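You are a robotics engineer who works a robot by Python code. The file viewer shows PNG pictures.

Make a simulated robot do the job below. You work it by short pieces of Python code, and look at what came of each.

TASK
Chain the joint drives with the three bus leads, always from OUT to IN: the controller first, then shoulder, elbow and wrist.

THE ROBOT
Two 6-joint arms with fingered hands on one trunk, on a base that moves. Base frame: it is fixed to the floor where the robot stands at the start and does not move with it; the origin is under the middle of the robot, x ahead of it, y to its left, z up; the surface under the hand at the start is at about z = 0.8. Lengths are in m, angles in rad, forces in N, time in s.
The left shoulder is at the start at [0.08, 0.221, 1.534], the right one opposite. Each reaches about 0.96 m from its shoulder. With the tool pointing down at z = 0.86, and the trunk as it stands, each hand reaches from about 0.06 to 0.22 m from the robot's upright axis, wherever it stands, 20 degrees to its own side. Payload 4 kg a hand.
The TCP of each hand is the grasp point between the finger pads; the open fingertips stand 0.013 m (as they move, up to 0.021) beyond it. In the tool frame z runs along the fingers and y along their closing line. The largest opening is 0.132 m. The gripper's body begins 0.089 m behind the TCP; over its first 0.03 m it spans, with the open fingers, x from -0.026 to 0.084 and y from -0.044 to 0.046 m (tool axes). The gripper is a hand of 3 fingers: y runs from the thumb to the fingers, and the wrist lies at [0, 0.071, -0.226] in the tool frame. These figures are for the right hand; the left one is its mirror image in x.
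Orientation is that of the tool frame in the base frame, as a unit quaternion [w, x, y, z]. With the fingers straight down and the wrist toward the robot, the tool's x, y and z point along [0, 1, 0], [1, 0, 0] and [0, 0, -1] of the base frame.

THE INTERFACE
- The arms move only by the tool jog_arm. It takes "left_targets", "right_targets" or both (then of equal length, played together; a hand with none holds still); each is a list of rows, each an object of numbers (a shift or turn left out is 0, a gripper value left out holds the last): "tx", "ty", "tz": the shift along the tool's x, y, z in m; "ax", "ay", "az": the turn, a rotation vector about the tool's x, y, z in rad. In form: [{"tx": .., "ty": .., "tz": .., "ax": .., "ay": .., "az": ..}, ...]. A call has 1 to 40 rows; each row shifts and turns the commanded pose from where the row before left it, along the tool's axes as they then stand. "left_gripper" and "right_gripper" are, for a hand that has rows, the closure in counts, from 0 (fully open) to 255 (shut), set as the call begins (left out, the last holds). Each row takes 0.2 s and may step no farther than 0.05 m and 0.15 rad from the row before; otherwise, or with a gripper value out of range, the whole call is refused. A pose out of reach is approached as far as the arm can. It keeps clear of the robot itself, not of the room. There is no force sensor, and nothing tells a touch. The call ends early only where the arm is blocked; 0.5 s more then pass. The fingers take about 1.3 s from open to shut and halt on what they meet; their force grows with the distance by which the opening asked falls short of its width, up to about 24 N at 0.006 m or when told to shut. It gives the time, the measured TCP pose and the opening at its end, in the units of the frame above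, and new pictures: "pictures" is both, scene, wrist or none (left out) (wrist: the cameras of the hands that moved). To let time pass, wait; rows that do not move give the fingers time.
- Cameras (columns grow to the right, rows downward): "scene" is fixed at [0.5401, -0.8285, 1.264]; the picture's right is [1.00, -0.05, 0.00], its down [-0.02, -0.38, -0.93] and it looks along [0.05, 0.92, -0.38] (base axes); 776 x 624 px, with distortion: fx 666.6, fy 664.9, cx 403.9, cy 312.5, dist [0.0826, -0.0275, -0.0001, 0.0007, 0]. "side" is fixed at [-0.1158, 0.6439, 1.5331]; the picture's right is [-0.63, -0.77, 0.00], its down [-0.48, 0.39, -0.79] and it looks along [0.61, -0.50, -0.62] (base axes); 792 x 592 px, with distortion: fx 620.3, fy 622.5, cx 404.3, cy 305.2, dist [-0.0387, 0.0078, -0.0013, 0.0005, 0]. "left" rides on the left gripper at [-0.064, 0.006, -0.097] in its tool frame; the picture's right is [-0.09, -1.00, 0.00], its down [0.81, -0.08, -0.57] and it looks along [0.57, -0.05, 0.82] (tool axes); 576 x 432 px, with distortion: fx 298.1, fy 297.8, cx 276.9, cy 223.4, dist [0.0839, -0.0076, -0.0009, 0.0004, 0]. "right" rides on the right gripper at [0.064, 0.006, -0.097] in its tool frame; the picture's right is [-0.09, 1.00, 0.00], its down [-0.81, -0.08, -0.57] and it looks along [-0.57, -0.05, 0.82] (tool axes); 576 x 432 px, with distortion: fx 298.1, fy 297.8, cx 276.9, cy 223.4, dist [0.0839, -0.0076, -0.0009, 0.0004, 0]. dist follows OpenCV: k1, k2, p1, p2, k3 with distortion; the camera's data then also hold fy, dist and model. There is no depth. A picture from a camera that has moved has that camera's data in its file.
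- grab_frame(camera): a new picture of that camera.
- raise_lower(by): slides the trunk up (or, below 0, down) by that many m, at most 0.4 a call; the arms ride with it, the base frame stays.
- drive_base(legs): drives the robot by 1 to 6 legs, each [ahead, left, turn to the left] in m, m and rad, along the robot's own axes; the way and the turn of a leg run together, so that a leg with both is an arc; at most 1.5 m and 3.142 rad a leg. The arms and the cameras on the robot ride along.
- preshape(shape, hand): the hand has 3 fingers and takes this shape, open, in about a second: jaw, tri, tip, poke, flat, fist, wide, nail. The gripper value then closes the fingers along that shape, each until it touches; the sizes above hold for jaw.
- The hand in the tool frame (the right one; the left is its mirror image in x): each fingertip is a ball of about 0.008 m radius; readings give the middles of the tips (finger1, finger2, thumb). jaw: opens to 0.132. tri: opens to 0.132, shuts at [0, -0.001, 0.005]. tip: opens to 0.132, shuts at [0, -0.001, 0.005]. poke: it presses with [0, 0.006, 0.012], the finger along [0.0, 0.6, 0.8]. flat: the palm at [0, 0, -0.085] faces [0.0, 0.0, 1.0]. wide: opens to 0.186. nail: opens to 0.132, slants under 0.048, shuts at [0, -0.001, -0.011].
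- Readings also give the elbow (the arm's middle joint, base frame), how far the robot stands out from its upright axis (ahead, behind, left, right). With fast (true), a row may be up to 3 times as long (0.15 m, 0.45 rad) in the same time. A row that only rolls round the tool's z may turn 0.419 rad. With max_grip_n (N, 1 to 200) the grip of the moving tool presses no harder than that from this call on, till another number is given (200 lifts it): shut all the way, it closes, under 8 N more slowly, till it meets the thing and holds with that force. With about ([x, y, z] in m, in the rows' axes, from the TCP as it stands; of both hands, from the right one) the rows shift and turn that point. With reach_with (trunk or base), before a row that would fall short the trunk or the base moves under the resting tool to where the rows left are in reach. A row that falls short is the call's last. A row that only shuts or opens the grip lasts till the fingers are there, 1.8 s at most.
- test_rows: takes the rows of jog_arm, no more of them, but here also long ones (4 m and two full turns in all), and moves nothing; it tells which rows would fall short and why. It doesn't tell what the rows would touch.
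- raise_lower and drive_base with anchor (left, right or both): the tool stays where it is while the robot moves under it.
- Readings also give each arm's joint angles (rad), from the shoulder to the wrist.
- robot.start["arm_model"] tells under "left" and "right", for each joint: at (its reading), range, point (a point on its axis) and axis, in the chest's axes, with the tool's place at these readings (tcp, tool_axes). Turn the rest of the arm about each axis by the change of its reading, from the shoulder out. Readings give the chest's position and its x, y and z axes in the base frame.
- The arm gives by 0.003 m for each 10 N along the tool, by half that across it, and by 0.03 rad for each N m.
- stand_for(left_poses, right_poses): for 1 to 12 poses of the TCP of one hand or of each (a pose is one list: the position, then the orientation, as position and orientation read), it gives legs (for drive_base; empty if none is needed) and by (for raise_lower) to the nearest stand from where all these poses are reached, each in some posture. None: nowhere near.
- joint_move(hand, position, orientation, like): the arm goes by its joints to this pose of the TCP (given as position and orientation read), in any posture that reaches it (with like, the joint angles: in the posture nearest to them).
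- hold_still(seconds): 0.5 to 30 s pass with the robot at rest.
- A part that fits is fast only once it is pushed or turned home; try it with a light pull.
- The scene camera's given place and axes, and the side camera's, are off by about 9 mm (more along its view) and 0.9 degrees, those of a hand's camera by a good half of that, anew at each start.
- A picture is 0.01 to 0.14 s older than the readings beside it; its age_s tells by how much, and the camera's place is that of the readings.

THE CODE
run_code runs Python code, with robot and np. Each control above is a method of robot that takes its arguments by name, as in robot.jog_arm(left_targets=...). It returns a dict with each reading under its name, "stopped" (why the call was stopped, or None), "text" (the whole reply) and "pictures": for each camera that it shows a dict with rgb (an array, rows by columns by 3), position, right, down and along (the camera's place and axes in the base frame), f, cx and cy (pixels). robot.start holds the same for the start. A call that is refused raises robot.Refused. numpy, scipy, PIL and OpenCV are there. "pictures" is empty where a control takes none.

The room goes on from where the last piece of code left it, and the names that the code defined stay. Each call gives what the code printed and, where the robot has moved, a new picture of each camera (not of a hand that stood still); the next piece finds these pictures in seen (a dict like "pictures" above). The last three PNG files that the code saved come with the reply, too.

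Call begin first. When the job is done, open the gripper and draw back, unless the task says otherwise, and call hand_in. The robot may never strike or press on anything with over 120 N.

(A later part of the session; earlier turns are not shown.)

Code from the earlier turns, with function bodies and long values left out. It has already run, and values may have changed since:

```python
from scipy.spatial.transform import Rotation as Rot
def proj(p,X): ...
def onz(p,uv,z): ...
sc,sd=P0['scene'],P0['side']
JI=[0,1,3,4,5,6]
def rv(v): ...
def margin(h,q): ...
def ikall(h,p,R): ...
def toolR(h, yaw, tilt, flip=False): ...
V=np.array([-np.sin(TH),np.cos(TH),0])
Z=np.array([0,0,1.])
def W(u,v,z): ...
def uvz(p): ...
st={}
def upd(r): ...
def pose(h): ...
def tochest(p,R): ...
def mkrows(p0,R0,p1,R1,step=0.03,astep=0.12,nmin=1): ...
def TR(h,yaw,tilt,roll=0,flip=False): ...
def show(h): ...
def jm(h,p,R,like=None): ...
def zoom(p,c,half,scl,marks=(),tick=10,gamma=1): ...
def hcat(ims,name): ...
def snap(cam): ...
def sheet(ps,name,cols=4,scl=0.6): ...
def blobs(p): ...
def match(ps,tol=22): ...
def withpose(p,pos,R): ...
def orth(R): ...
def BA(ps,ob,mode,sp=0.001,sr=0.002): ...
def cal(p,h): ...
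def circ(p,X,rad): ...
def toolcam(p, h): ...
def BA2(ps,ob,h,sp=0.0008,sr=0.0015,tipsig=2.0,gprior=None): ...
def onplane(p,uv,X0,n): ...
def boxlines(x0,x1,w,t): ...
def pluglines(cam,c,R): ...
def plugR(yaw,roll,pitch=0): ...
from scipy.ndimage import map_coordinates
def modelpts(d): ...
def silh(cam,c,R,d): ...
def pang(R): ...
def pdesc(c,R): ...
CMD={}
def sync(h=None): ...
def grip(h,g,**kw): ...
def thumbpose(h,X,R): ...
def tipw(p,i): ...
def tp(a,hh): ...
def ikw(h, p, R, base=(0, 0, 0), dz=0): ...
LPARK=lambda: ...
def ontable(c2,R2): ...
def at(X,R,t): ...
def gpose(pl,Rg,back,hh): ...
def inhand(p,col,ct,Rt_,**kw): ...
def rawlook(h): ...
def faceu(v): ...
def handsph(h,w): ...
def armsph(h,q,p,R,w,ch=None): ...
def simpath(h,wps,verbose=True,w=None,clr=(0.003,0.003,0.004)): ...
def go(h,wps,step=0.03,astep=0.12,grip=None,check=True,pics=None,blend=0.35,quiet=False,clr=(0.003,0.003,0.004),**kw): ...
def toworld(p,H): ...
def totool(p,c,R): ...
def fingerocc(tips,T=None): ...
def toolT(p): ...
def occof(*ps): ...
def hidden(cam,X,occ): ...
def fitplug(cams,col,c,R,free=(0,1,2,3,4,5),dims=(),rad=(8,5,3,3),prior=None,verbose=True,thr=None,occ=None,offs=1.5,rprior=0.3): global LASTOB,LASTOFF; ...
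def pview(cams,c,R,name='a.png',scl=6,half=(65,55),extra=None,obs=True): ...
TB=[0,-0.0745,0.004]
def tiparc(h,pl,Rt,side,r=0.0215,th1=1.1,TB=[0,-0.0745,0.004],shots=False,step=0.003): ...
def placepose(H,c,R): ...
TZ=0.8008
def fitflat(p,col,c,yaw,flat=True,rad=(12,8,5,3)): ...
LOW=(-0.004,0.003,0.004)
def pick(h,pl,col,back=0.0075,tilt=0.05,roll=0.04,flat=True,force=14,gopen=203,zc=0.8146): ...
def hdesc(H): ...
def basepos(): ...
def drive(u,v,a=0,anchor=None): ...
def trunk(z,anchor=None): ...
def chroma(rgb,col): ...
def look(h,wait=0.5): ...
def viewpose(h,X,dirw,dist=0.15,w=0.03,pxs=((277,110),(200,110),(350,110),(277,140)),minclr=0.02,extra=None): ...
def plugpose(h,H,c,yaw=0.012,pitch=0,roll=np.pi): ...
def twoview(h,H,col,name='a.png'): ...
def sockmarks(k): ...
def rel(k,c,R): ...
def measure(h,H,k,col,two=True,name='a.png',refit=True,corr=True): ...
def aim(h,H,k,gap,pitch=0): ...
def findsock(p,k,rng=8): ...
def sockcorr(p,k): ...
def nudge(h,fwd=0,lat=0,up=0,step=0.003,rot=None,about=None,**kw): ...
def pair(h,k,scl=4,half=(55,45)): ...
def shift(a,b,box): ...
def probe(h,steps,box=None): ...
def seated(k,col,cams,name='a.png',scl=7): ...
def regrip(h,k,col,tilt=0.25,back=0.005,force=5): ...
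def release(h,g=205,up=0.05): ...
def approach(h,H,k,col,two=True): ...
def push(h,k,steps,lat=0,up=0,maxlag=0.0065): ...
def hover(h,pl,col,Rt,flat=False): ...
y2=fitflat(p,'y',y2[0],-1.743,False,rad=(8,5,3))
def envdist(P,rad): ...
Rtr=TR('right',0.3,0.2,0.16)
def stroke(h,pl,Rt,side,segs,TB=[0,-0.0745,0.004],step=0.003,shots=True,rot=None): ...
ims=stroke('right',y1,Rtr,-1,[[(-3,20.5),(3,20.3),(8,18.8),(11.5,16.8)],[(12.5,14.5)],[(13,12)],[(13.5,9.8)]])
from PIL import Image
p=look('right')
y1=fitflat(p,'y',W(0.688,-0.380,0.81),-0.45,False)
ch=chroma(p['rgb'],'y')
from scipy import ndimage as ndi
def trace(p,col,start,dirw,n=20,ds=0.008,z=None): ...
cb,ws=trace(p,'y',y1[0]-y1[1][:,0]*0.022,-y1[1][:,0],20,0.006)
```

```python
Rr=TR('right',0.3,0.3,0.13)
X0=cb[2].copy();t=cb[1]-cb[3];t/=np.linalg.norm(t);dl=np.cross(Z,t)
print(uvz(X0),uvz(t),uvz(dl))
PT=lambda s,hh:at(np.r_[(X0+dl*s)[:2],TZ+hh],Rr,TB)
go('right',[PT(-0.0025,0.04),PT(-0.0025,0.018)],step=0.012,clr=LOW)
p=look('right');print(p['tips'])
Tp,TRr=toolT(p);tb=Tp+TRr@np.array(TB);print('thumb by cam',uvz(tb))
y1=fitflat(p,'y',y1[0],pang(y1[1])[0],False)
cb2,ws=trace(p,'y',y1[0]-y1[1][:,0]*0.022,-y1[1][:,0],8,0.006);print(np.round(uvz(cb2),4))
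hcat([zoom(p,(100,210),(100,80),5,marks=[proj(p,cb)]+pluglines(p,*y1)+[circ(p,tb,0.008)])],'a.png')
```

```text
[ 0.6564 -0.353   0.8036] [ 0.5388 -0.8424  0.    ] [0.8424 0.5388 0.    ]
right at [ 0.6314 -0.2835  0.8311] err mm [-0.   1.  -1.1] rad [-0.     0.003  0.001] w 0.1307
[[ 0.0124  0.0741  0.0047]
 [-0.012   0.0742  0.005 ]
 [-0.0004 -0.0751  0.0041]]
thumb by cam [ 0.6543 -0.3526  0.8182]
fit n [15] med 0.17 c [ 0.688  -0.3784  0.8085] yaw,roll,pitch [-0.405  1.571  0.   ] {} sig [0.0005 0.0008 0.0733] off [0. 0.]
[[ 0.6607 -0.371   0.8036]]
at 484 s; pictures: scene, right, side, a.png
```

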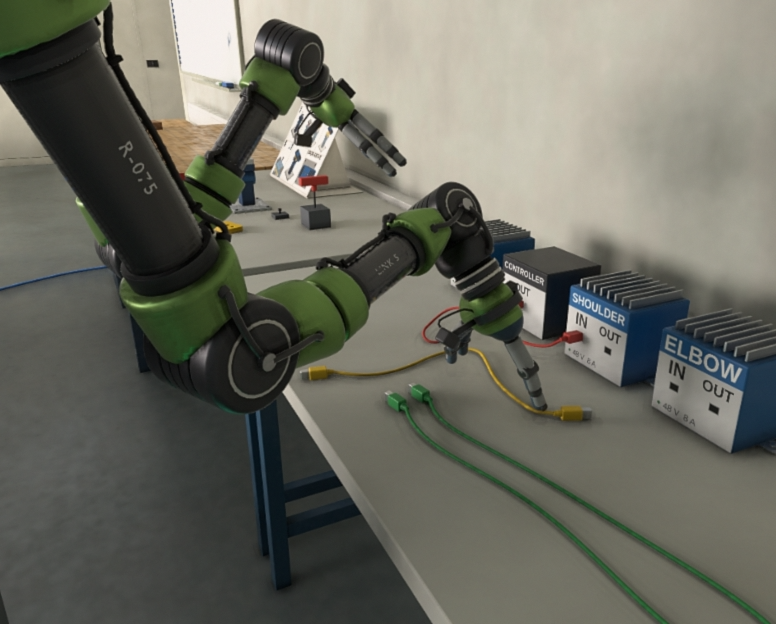

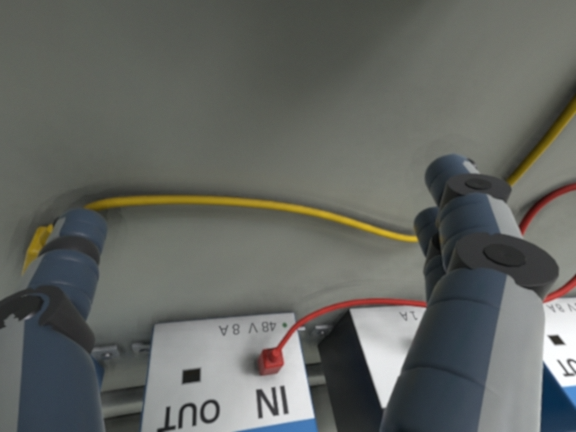

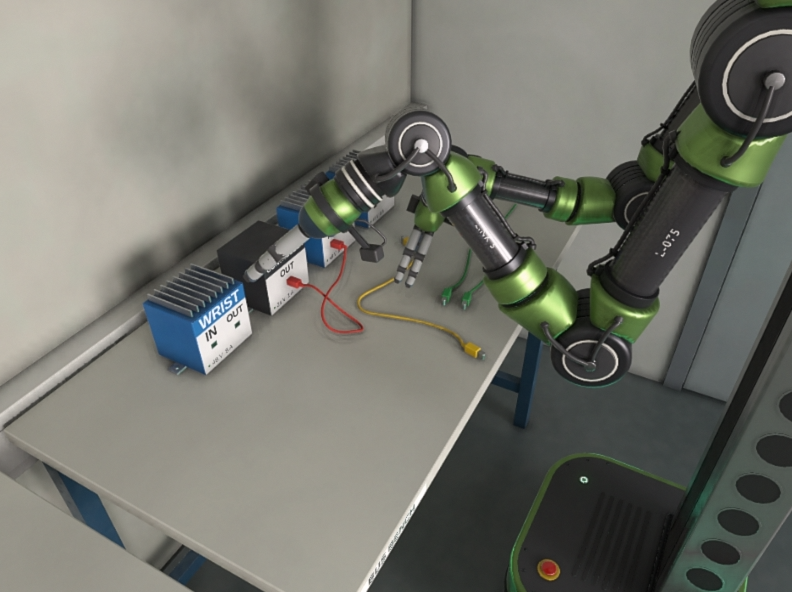

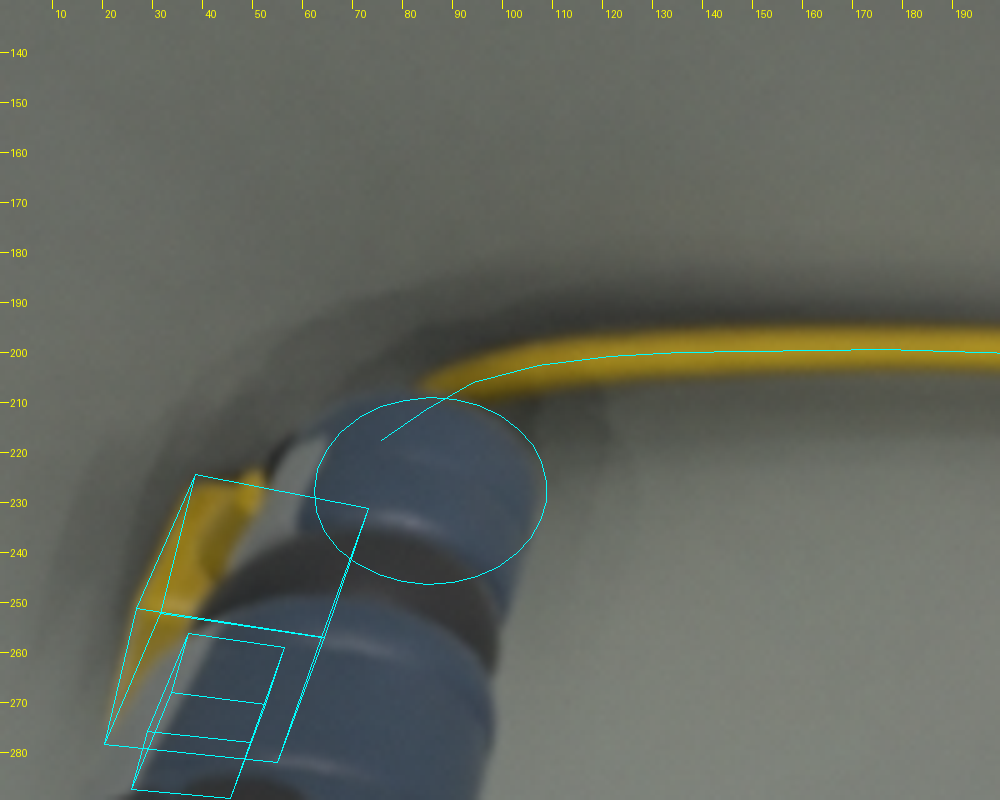

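```python
X0=X0-V*0.0014
def sview(X,half=(45,28),scl=5):
    p=snap('scene');return zoom(p,proj(sc if 'rgb' in sc else p,X)[0],half,scl,gamma=0.8)
ims=[]
def rep(h):
    pm,Rm=pose(h);e=CMD[h][0]-pm;tp_=np.array(st[h+'_fingertips'])[2];tb=pm+Rm@tp_
    print('thumb',uvz(tb),'h %.1f'%((tb[2]-TZ)*1000),'lag',np.round(uvz(e)*1000,1),'defl',np.round(uvz(Rot.from_matrix(Rm@CMD[h][1].T).as_rotvec()),3),tp_)
for hh in (0.014,0.0125,0.0112):
    go('right',PT(-0.0025,hh),step=0.002,blend=0,check=False,quiet=True);rep('right')
ims.append(sview(y1[0]-y1[1][:,0]*0.012))
for s in (0.0,0.0025,0.005,0.0075):
    go('right',PT(s,0.0112),step=0.001,blend=0,check=False,quiet=True);rep('right');ims.append(sview(y1[0]-y1[1][:,0]*0.012))
sheet(ims,'a.png',3,1)
```

```text
thumb [ 0.655  -0.3569  0.8155] h 14.7 lag [-0.1  0.7 -0.8] defl [-0.     0.003  0.001] [-0.0004 -0.0751  0.0041]
thumb [ 0.6545 -0.3568  0.8139] h 13.1 lag [ 0.4  0.6 -0.7] defl [-0.     0.003  0.001] [-0.0004 -0.0751  0.0041]
thumb [ 0.6555 -0.3556  0.8128] h 12.0 lag [-0.4 -0.4 -1.1] defl [0.001 0.002 0.004] [-0.0004 -0.0751  0.0041]
thumb [ 0.6581 -0.3549  0.8128] h 12.0 lag [-1.   0.1 -1. ] defl [-0.     0.005  0.002] [-0.0004 -0.0751  0.0041]
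thumb [ 0.6605 -0.3538  0.8133] h 12.5 lag [-1.2  0.5 -1.5] defl [-0.     0.004  0.004] [-0.0004 -0.0751  0.0041]
thumb [ 0.661  -0.3522  0.8134] h 12.6 lag [ 0.2  0.  -1.5] defl [-0.002  0.005  0.001] [-0.0004 -0.0751  0.0041]
thumb [ 0.6628 -0.3525  0.8128] h 12.0 lag [-0.1  1.4  0.1] defl [-0.002  0.005  0.001] [ 0.     -0.0751  0.003 ]
at 490 s; pictures: scene, right, side, a.png
```

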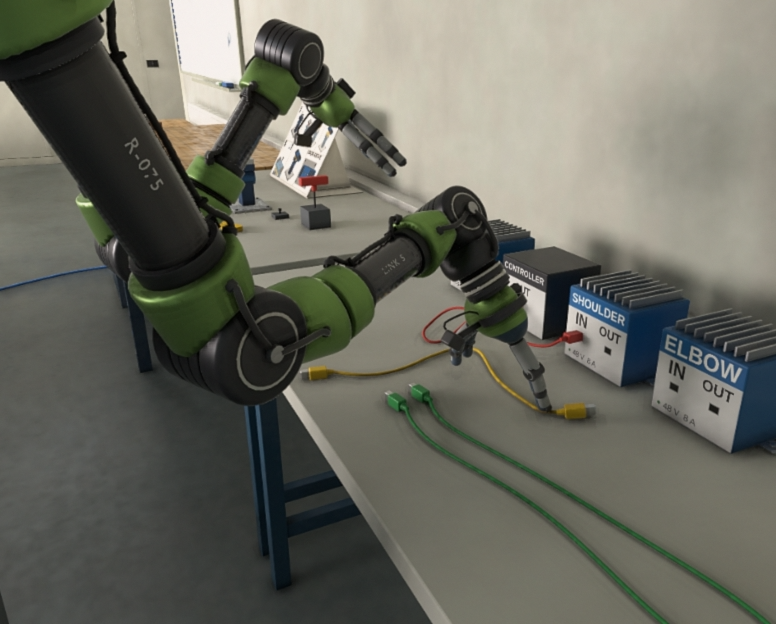

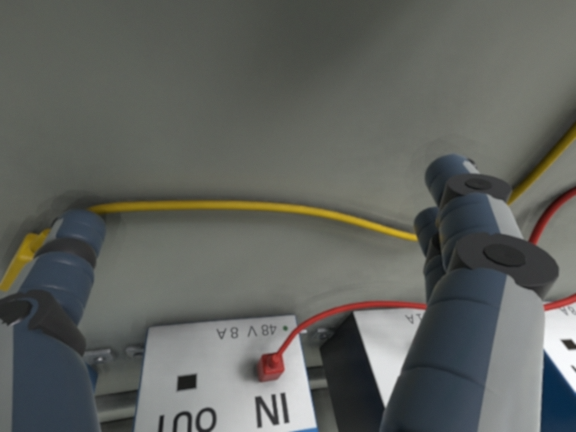

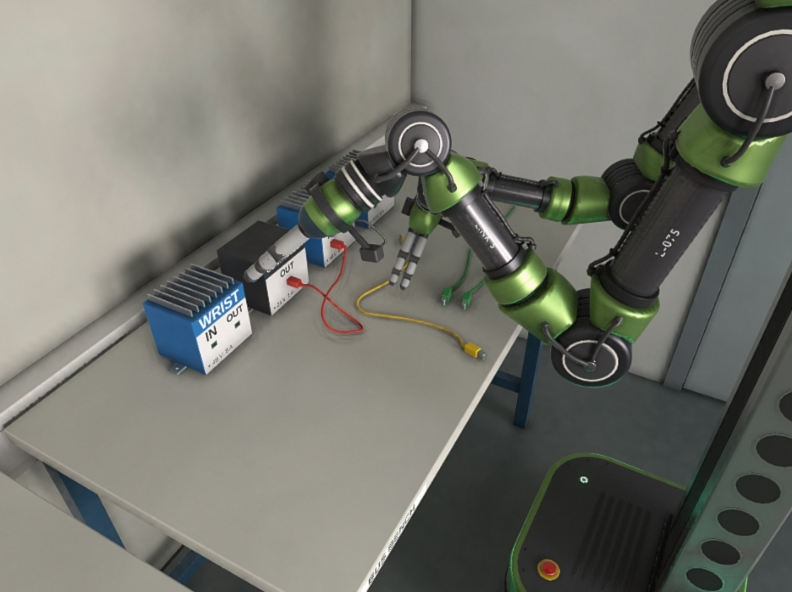

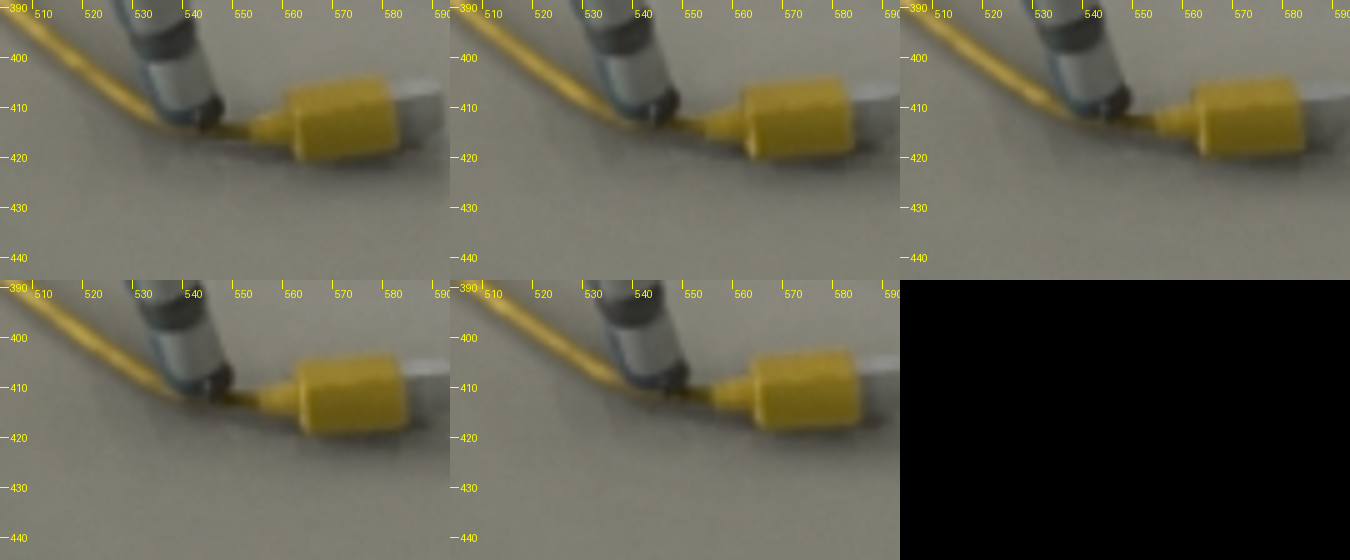

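```python
ims=[];ims2=[]
def hv(h='right',c=(80,225)):
    p=snap(h);return zoom(p,c,(80,60),3,gamma=0.8)
ims2.append(hv())
go('right',PT(0.0075,0.0098),step=0.001,blend=0,check=False,quiet=True);rep('right');ims.append(sview(y1[0]-y1[1][:,0]*0.012))
for s in (0.0045,0.0015,-0.0015,-0.0045):
    go('right',PT(s,0.0098),step=0.001,blend=0,check=False,quiet=True);rep('right');ims.append(sview(y1[0]-y1[1][:,0]*0.012));ims2.append(hv())
sheet(ims,'a.png',3,1);sheet(ims2,'b.png',3,1)
```

```text
thumb [ 0.6627 -0.3527  0.8114] h 10.6 lag [ 0.2  0.8 -0.9] defl [-0.004  0.001 -0.002] [ 0.0002 -0.0761  0.004 ]
thumb [ 0.6617 -0.3541  0.8126] h 11.8 lag [-1.7  1.4 -1.7] defl [-0.003 -0.006  0.003] [ 0.0006 -0.0751  0.0037]
thumb [ 0.6594 -0.3534  0.8117] h 10.9 lag [-1.9  0.3 -1.7] defl [-0.005 -0.006  0.004] [ 0.0007 -0.0741  0.0049]
thumb [ 0.6566 -0.3559  0.8114] h 10.6 lag [-0.3 -0.5 -0.3] defl [-0.003 -0.006  0.003] [-0.0006 -0.0759  0.0038]
thumb [ 0.6552 -0.3567  0.8117] h 10.9 lag [-2.1 -0.1  0. ] defl [-0.005 -0.008  0.004] [-0.0003 -0.0745  0.0035]
at 495 s; pictures: scene, right, side, a.png, b.png
```

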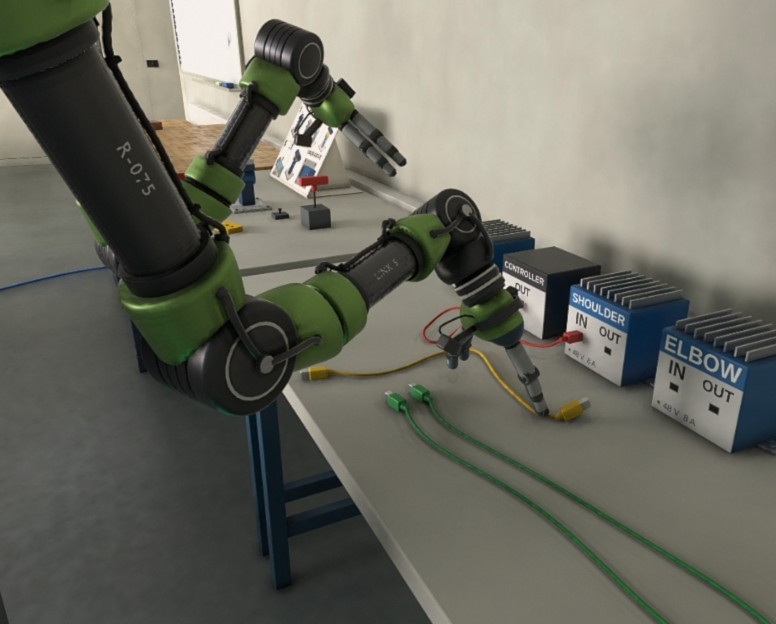

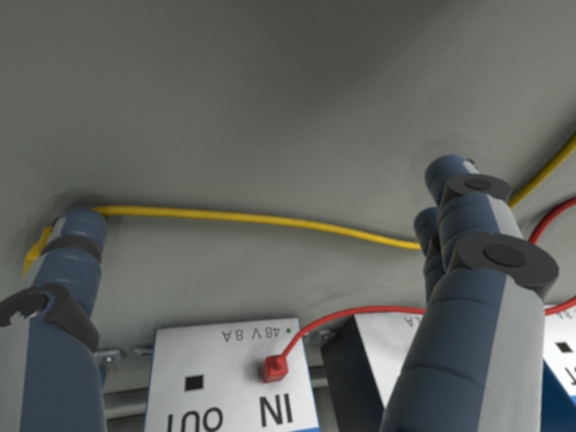

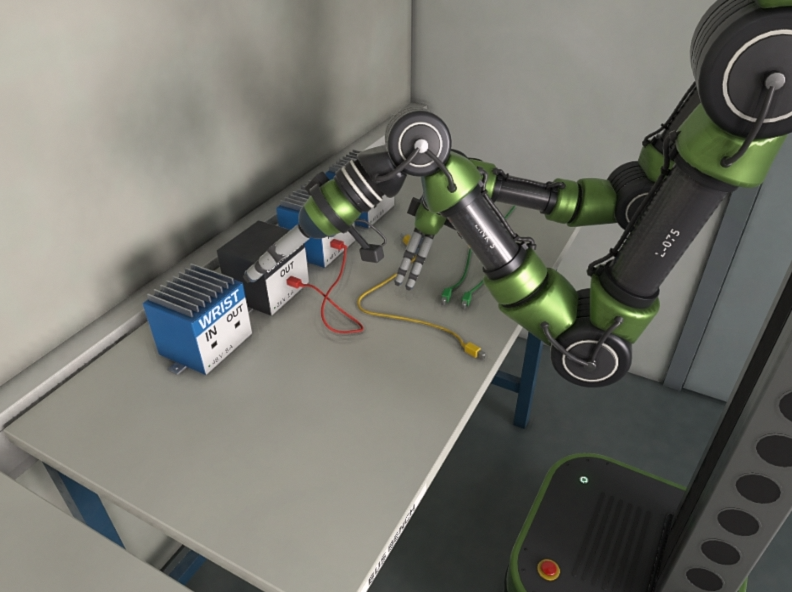

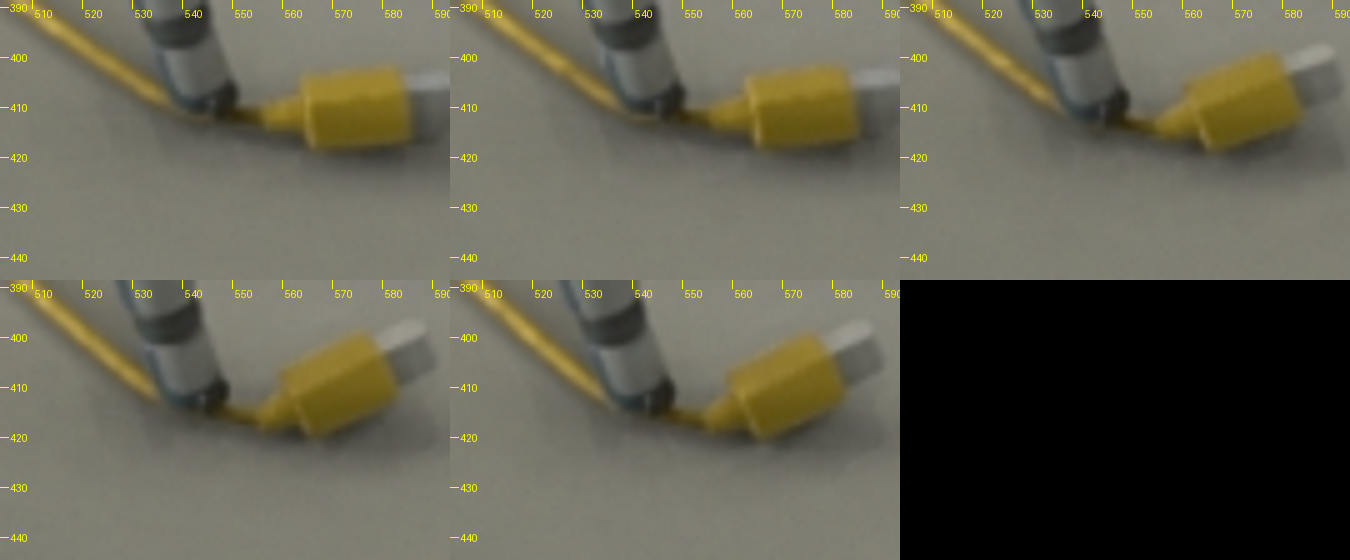

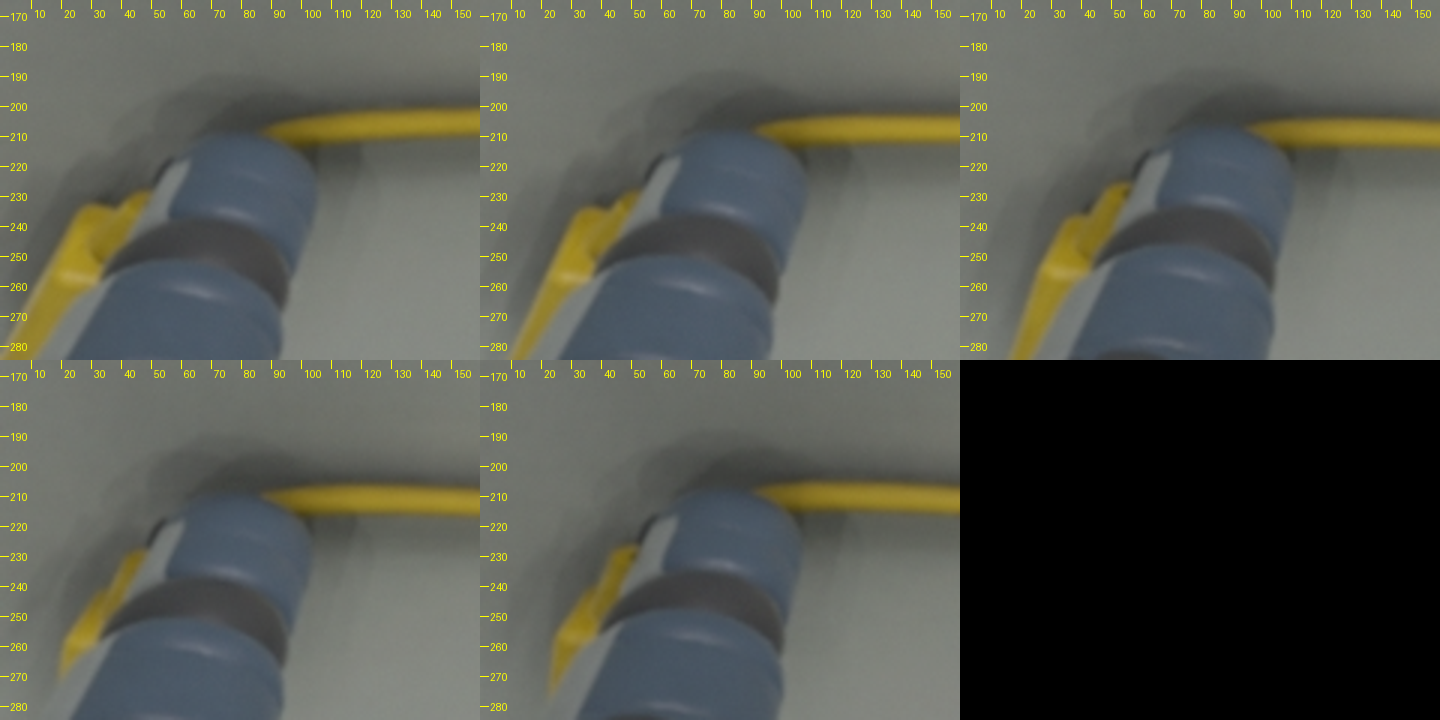

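```python
go('right',[PT(-0.0045,0.02),PT(-0.0045,0.06)],step=0.008,check=False,quiet=True)
go('right',(W(0.655,-0.365,0.875),TR('right',0.0,0.15,0.05)))
p=look('right')
y1=fitflat(p,'y',y1[0],-0.4,False)
y1f=fitplug([p],'y',y1[0],y1[1],occ=occof(p));pview([p],*y1f)
for yaw in (-0.2,-0.4,-0.6):
    print(yaw,[np.round(q[JI],2) for q in ikall('right',*tochest(np.r_[y1[0][:2],0.816],TR('right',yaw,0.05)))][:3])
```

```text
right at [ 0.6559 -0.3642  0.8735] err mm [ 0.9  0.8 -1.5] rad [0.002 0.003 0.006] w 0.1312
fit n [52] med 0.19 c [ 0.6855 -0.3775  0.8085] yaw,roll,pitch [-0.215  1.571  0.   ] {} sig [0.0002 0.0001 0.0082] off [0. 0.]
fit n [49] med 0.13 c [ 0.6875 -0.3778  0.8062] yaw,roll,pitch [-0.21   1.58  -0.031] {} sig [0.0011 0.0003 0.0014 0.0261 0.072  0.0094] off [0. 0.]
-0.2 [array([-0.32,  0.61,  0.95, -0.65, -1.85, -1.13]), array([-0.32,  0.61,  0.95,  2.5 ,  1.85,  2.01])]
-0.4 [array([-0.31,  0.67,  0.86, -0.58, -1.93, -0.95]), array([-0.31,  0.67,  0.86,  2.56,  1.93,  2.2 ])]
-0.6 [array([-0.29,  0.72,  0.76, -0.5 , -1.99, -0.75]), array([-0.29,  0.72,  0.76,  2.65,  1.99,  2.39])]
at 499 s; pictures: scene, right, side, a.png
```

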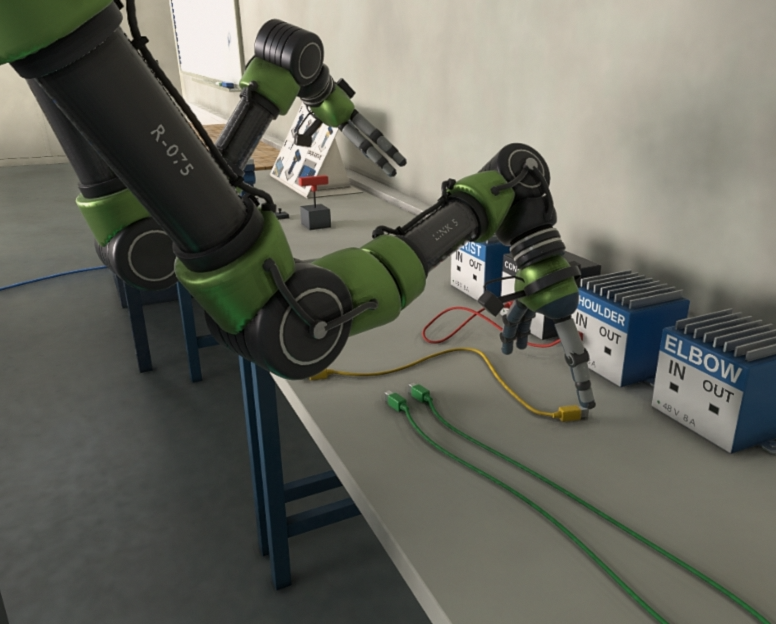

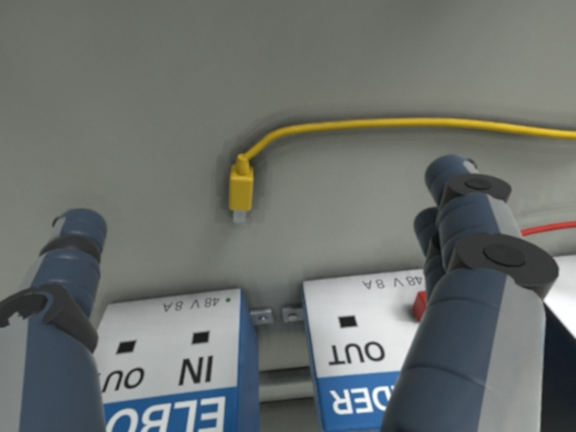

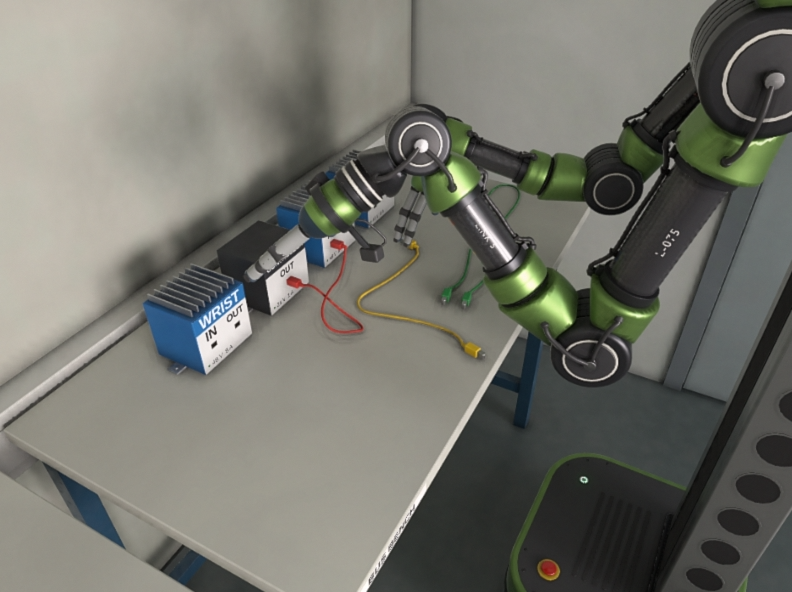

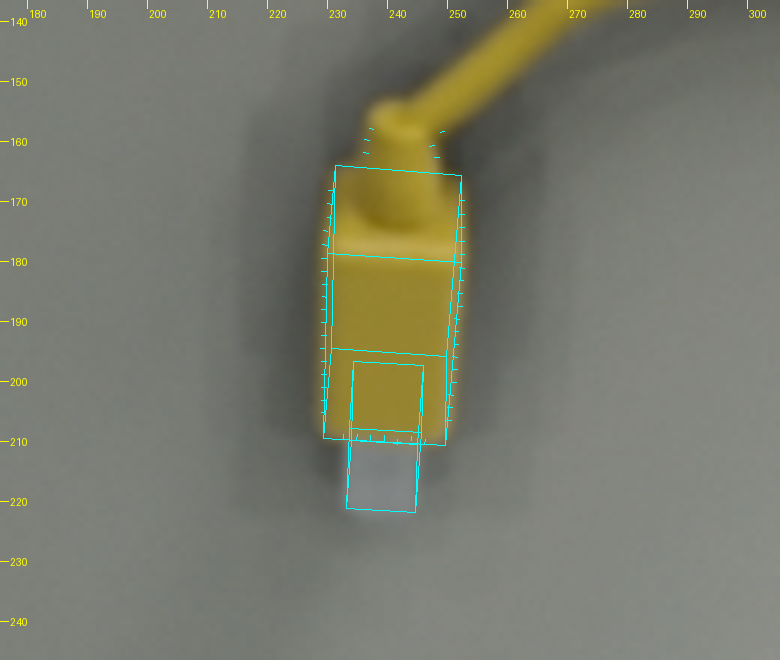

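```python
HR=pick('right',y1,'y',back=0.004,roll=0,flat=False,force=12,gopen=205,zc=0.8160)
```

```text
fit n [73] med 0.16 c [ 0.6861 -0.3777  0.8085] yaw,roll,pitch [-0.214  1.571  0.   ] {} sig [0.0001 0.     0.0041] off [0. 0.]
corr [-0.0013 -0.001   0.    ]
right at [ 0.6816 -0.3778  0.8156] err mm [ 0.3 -0.9 -0.4] rad [-0.002 -0.004  0.005] w 0.0271
grip 255 w 0.0123 [[0.0122, 0.0138, 0.0055], [-0.0115, 0.0133, 0.0049], [-0.0005, -0.0119, 0.0022]]
expected in hand [-4.1  0.1  6.7]
right at [ 0.6821 -0.3782  0.85  ] err mm [ 0.8 -1.3 -1. ] rad [-0.002 -0.004  0.005] w 0.0127
[[0.0126, 0.0131, 0.0054], [-0.0115, 0.0133, 0.0049], [-0.0005, -0.0119, 0.0022]] 0.0127
in hand c [-5.3 -0.3  8.6] axis [-1.    -0.02  -0.012] wide [ 0.011  0.034 -0.999]
at 508 s; pictures: scene, right, side, a.png
```

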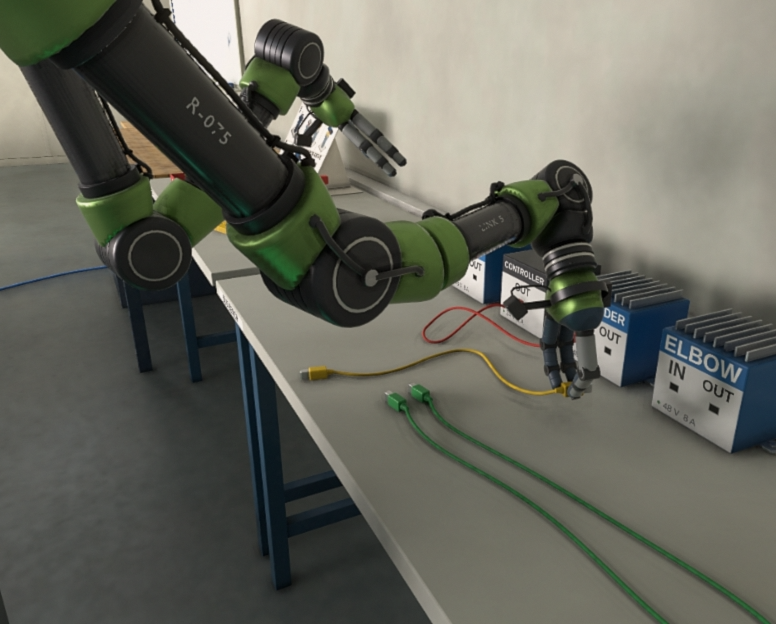

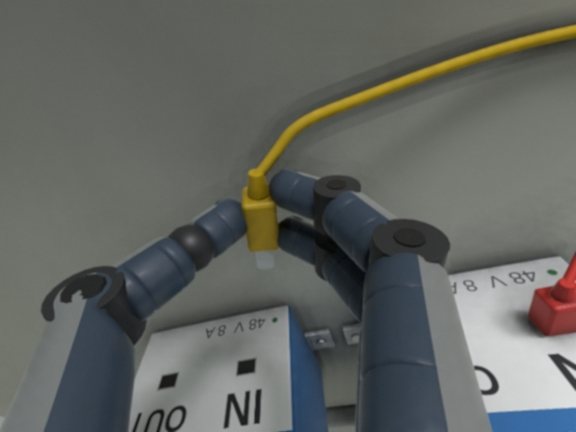

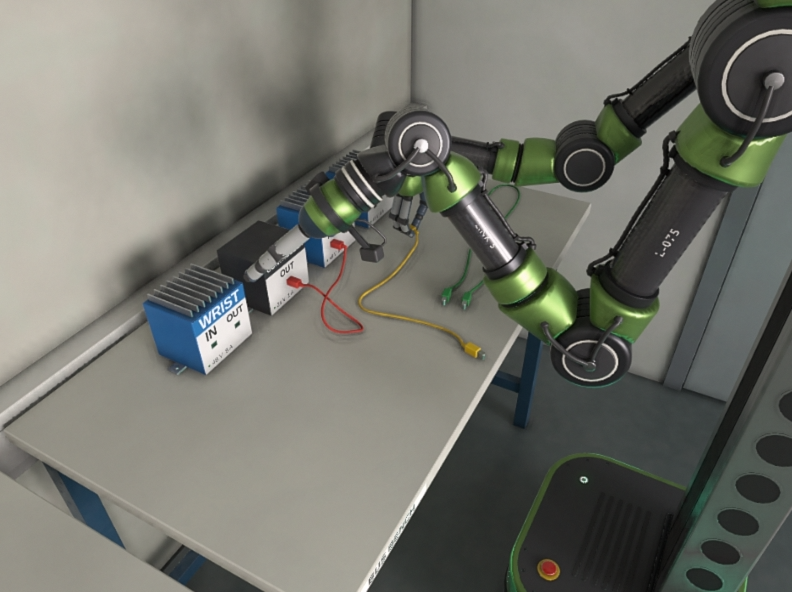

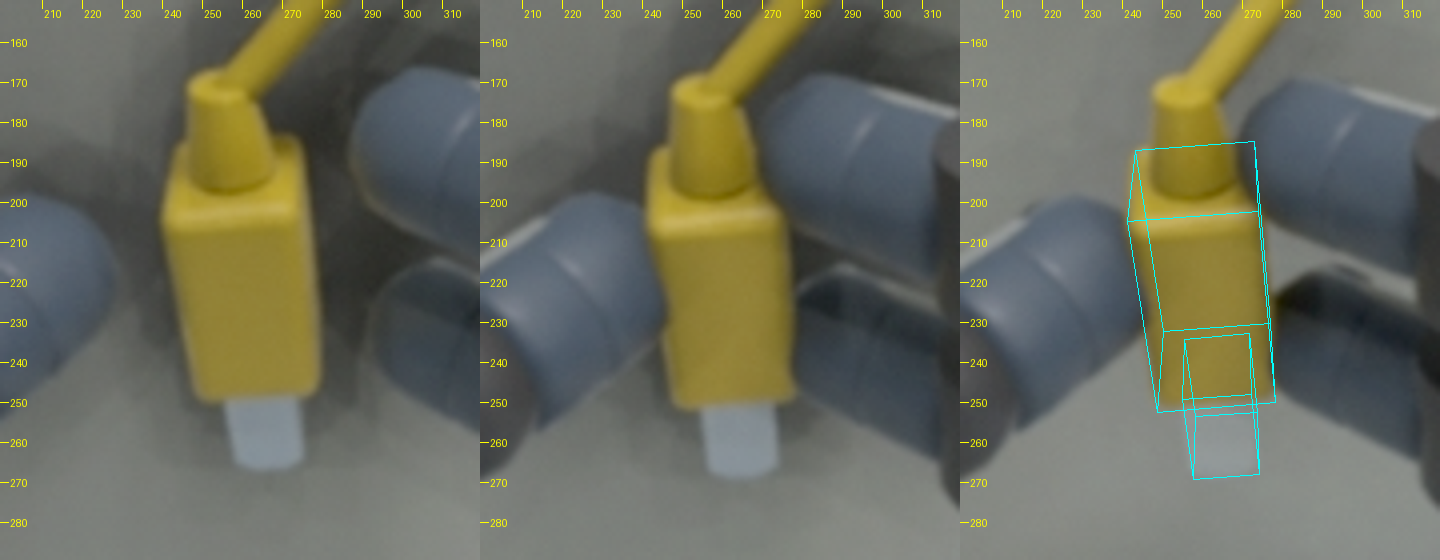

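```python
wps=[(W(0.68,-0.36,0.885),TR('right',0,0.05,0.3)),(W(0.68,-0.35,0.895),TR('right',0,0.05,0.8)),(W(0.68,-0.35,0.895),TR('right',0,0.0,1.36))]
print(simpath('right',wps))
go('right',wps,astep=0.1,step=0.015);show('right')
```

```text
q [-0.24  0.51  1.35 -0.42 -1.9  -1.44] margin 0.07 err 0.0000 clear table/box/arm mm [ 42.  88. 267.] [0, 6, 17]
  q [-0.05  0.46  1.38  0.1  -1.8  -1.46] margin 0.07 err 0.0000 clear table/box/arm mm [ 67.  98. 308.] [0, 5, 18]
  q [ 0.12  0.51  1.05  0.66 -1.63 -1.68] margin 0.07 err 0.0000 clear table/box/arm mm [ 49.  86. 341.] [2, 16, 23]
True
right at [ 0.6805 -0.3508  0.8958] err mm [ 0.5 -0.8  0.8] rad [-0.001 -0.003 -0.006] w 0.011
right uvz [ 0.6805 -0.3508  0.8958] z-axis [ 0.0064  0.9777 -0.2099] x [-1.      0.0058 -0.0032] q [ 0.12   0.48   1.094  0.66  -1.642 -1.665] w 0.011
at 512 s; pictures: scene, right, side
```

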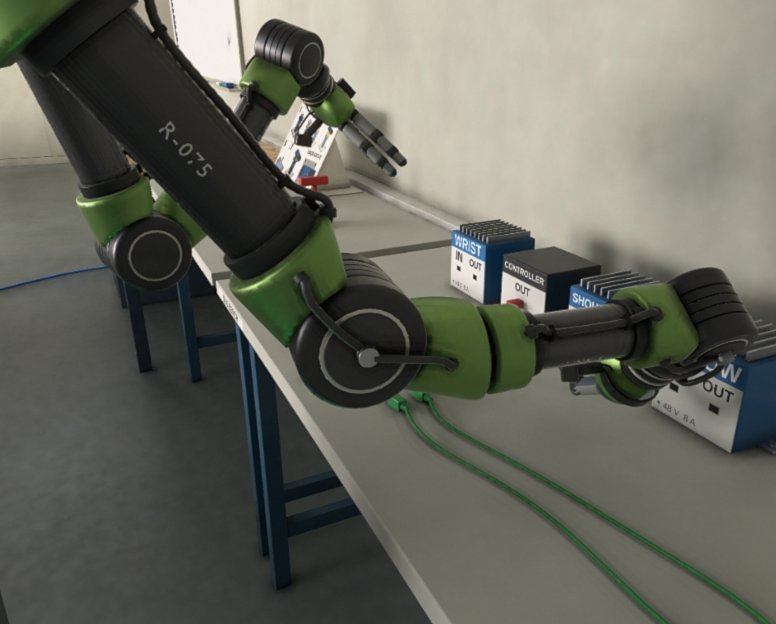

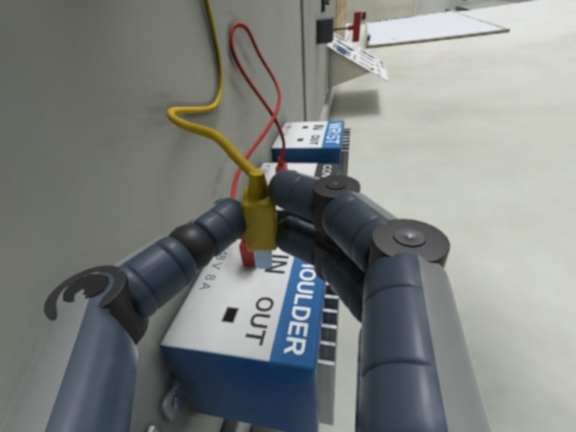

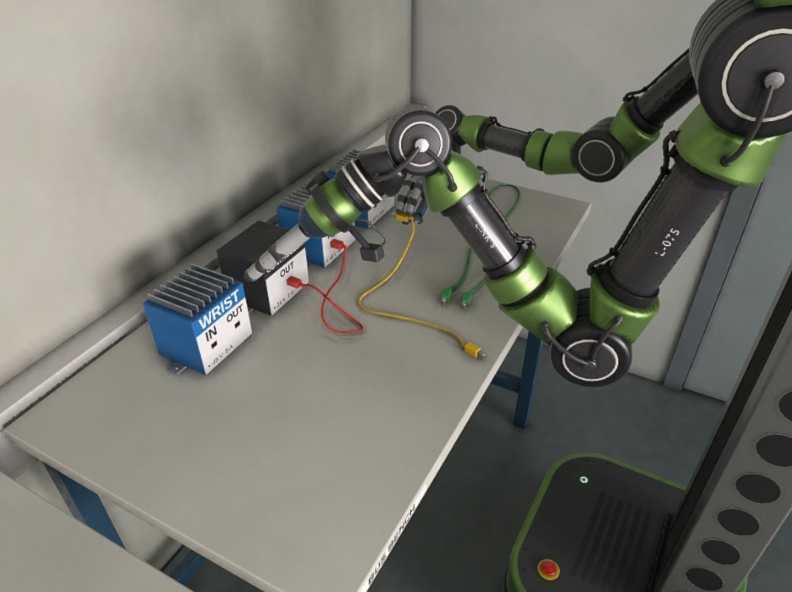

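```python
Rtl=TR('left',-0.3,0.25,-0.16)
y2=(W(0.43,-0.135,0.8085),plugR(-2.9,np.pi/2))
show('left')
wps=[(W(0.50,-0.05,1.0),TR('left',-0.5,0.25,-0.16)),at(W(0.42,-0.125,TZ+0.09),Rtl,TB)]
print(simpath('left',wps))
for yaw in (-0.3,-0.6,-0.9):
    print(yaw,[np.round(q[JI],2) for q in ikall('left',*tochest(*at(W(0.43,-0.14,TZ+0.012),TR('left',yaw,0.25,-0.16),TB)))])
```

```text
left uvz [0.6201 0.082  1.0754] z-axis [ 0.6787 -0.0693 -0.7311] x [ 0.7281 -0.0666  0.6822] q [ 0.227  0.141  2.327 -0.459 -1.574 -1.829] w 0.1317
  q [-0.02  0.04  2.4  -0.41 -1.95 -2.19] margin 0.05 err 0.0002 clear table/box/arm mm [174. 213. 290.] [0, 0, 8]
  q [-0.68 -0.24  2.35 -0.66 -2.01 -1.4 ] margin 0.00 err 0.0080 clear table/box/arm mm [ 81. 264. 193.] [0, 0, 17]
False
-0.3 [array([-0.7 , -0.26,  2.12, -0.61, -1.84, -1.23]), array([-0.7 , -0.26,  2.12,  2.54,  1.84,  1.91])]
-0.6 [array([-0.67, -0.36,  2.2 , -0.56, -1.65, -1.49]), array([-0.66, -0.36,  2.2 ,  2.58,  1.65,  1.65])]
-0.9 [array([-0.57, -0.45,  2.26, -0.45, -1.44, -1.81]), array([-0.57, -0.45,  2.26,  2.69,  1.44,  1.33])]
at 512 s; pictures: none, as the robot has not moved
```

```python
Rtl=TR('left',-0.65,0.25,-0.16)
wps=[(W(0.50,-0.05,1.0),TR('left',-0.7,0.25,-0.16)),at(W(0.43,-0.135,TZ+0.075),Rtl,TB)]
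print(simpath('left',wps));go('left',wps)
p=look('left')
ch=chroma(p['rgb'],'y');m=ndi.binary_opening(ch>40,np.ones((11,11)));yy,xx=np.nonzero(m);print(len(yy),xx.mean(),yy.mean())
c=onz(p,(xx.mean(),yy.mean()),TZ+0.009);print(uvz(c))
y2=fitflat(p,'y',c,-2.9,False);pview([p],*y2)
```

```text
q [ 0.02  0.04  2.4  -0.28 -1.9  -2.35] margin 0.11 err 0.0003 clear table/box/arm mm [174. 213. 303.] [0, 0, 8]
  q [-0.64 -0.34  2.37 -0.55 -1.78 -1.66] margin 0.11 err 0.0003 clear table/box/arm mm [ 66. 252. 216.] [0, 0, 17]
True
left at [ 0.385  -0.1916  0.8912] err mm [-0.1  0.9 -0.3] rad [ 0.003 -0.001  0.001] w 0.1317
1809 441.10503040353785 148.23051409618574
[ 0.4385 -0.1338  0.8098]
fit n [51] med 0.52 c [ 0.4321 -0.1289  0.8085] yaw,roll,pitch [2.928 1.571 0.   ] {} sig [0.0001 0.0001 0.0133] off [0. 0.]
at 516 s; pictures: scene, left, side, a.png
```

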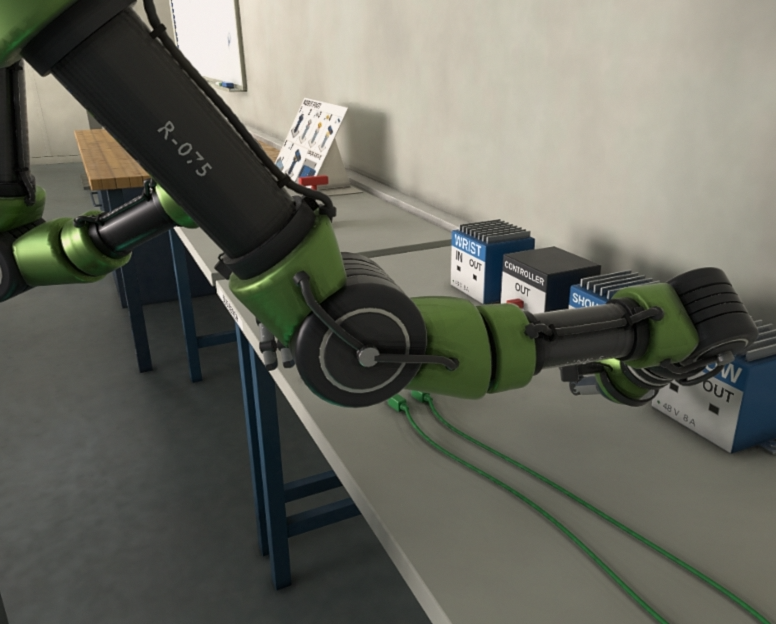

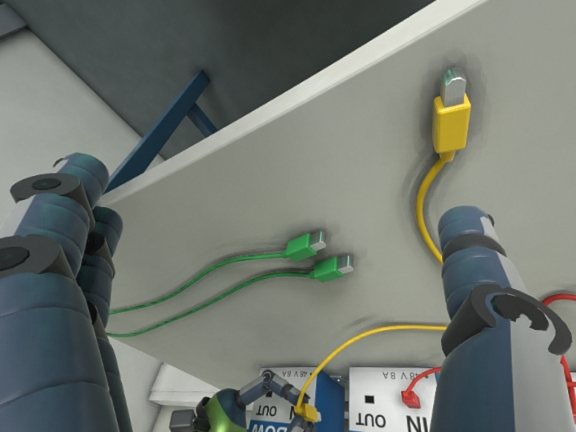

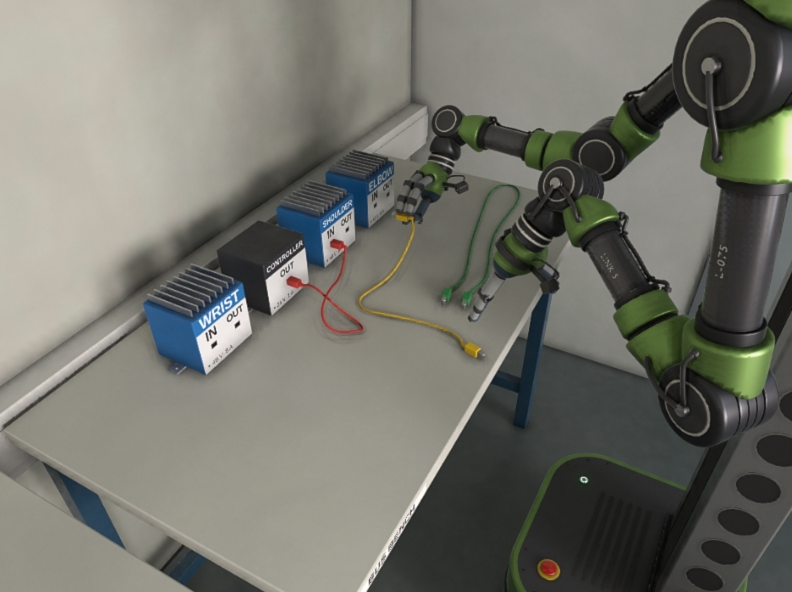

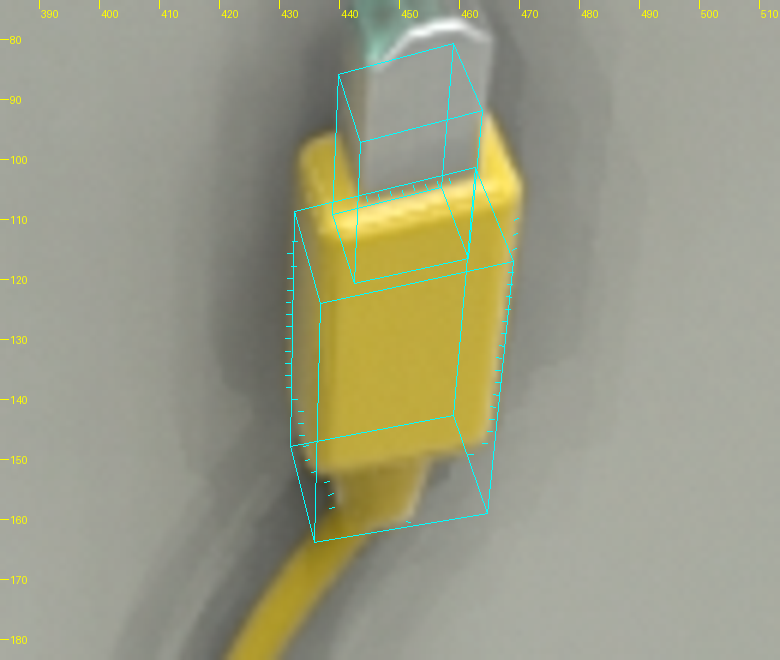

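```python
y2=fitflat(p,'y',y2[0]+y2[1][:,0]*0.005,2.93,False,rad=(5,3,3));pview([p],*y2,'b.png')
ims=tiparc('left',y2,Rtl,+1,shots=True)
p=look('left')
hcat([zoom(q,(470,210),(90,90),2,gamma=0.8) for q in ims+[p]],'a.png')
```

```text
fit n [59] med 0.21 c [ 0.4254 -0.1274  0.8085] yaw,roll,pitch [2.9   1.571 0.   ] {} sig [0.0002 0.0001 0.0051] off [0. 0.]
left at [ 0.3793 -0.1885  0.8429] err mm [-0.2  0.  -2.5] rad [-0.003 -0.003  0.001] w 0.1317
left at [ 0.3781 -0.1964  0.8394] err mm [1.  2.1 2.7] rad [ 0.007 -0.01   0.002] w 0.1317
left at [ 0.3765 -0.2034  0.8331] err mm [ 0.7  0.6 -0.5] rad [ 0.008 -0.009 -0.004] w 0.1296
left at [ 0.375  -0.208   0.8297] err mm [0.3 0.4 0.7] rad [-0.004 -0.002 -0.001] w 0.1317
left at [ 0.3748 -0.2106  0.8262] err mm [ 0.5 -0.6 -0. ] rad [-0.004 -0.002 -0.001] w 0.1317
left at [ 0.3736 -0.2144  0.8613] err mm [0.8 1.4 0.1] rad [-0.004 -0.002 -0.001] w 0.1317
at 525 s; pictures: scene, left, side, b.png, a.png
```

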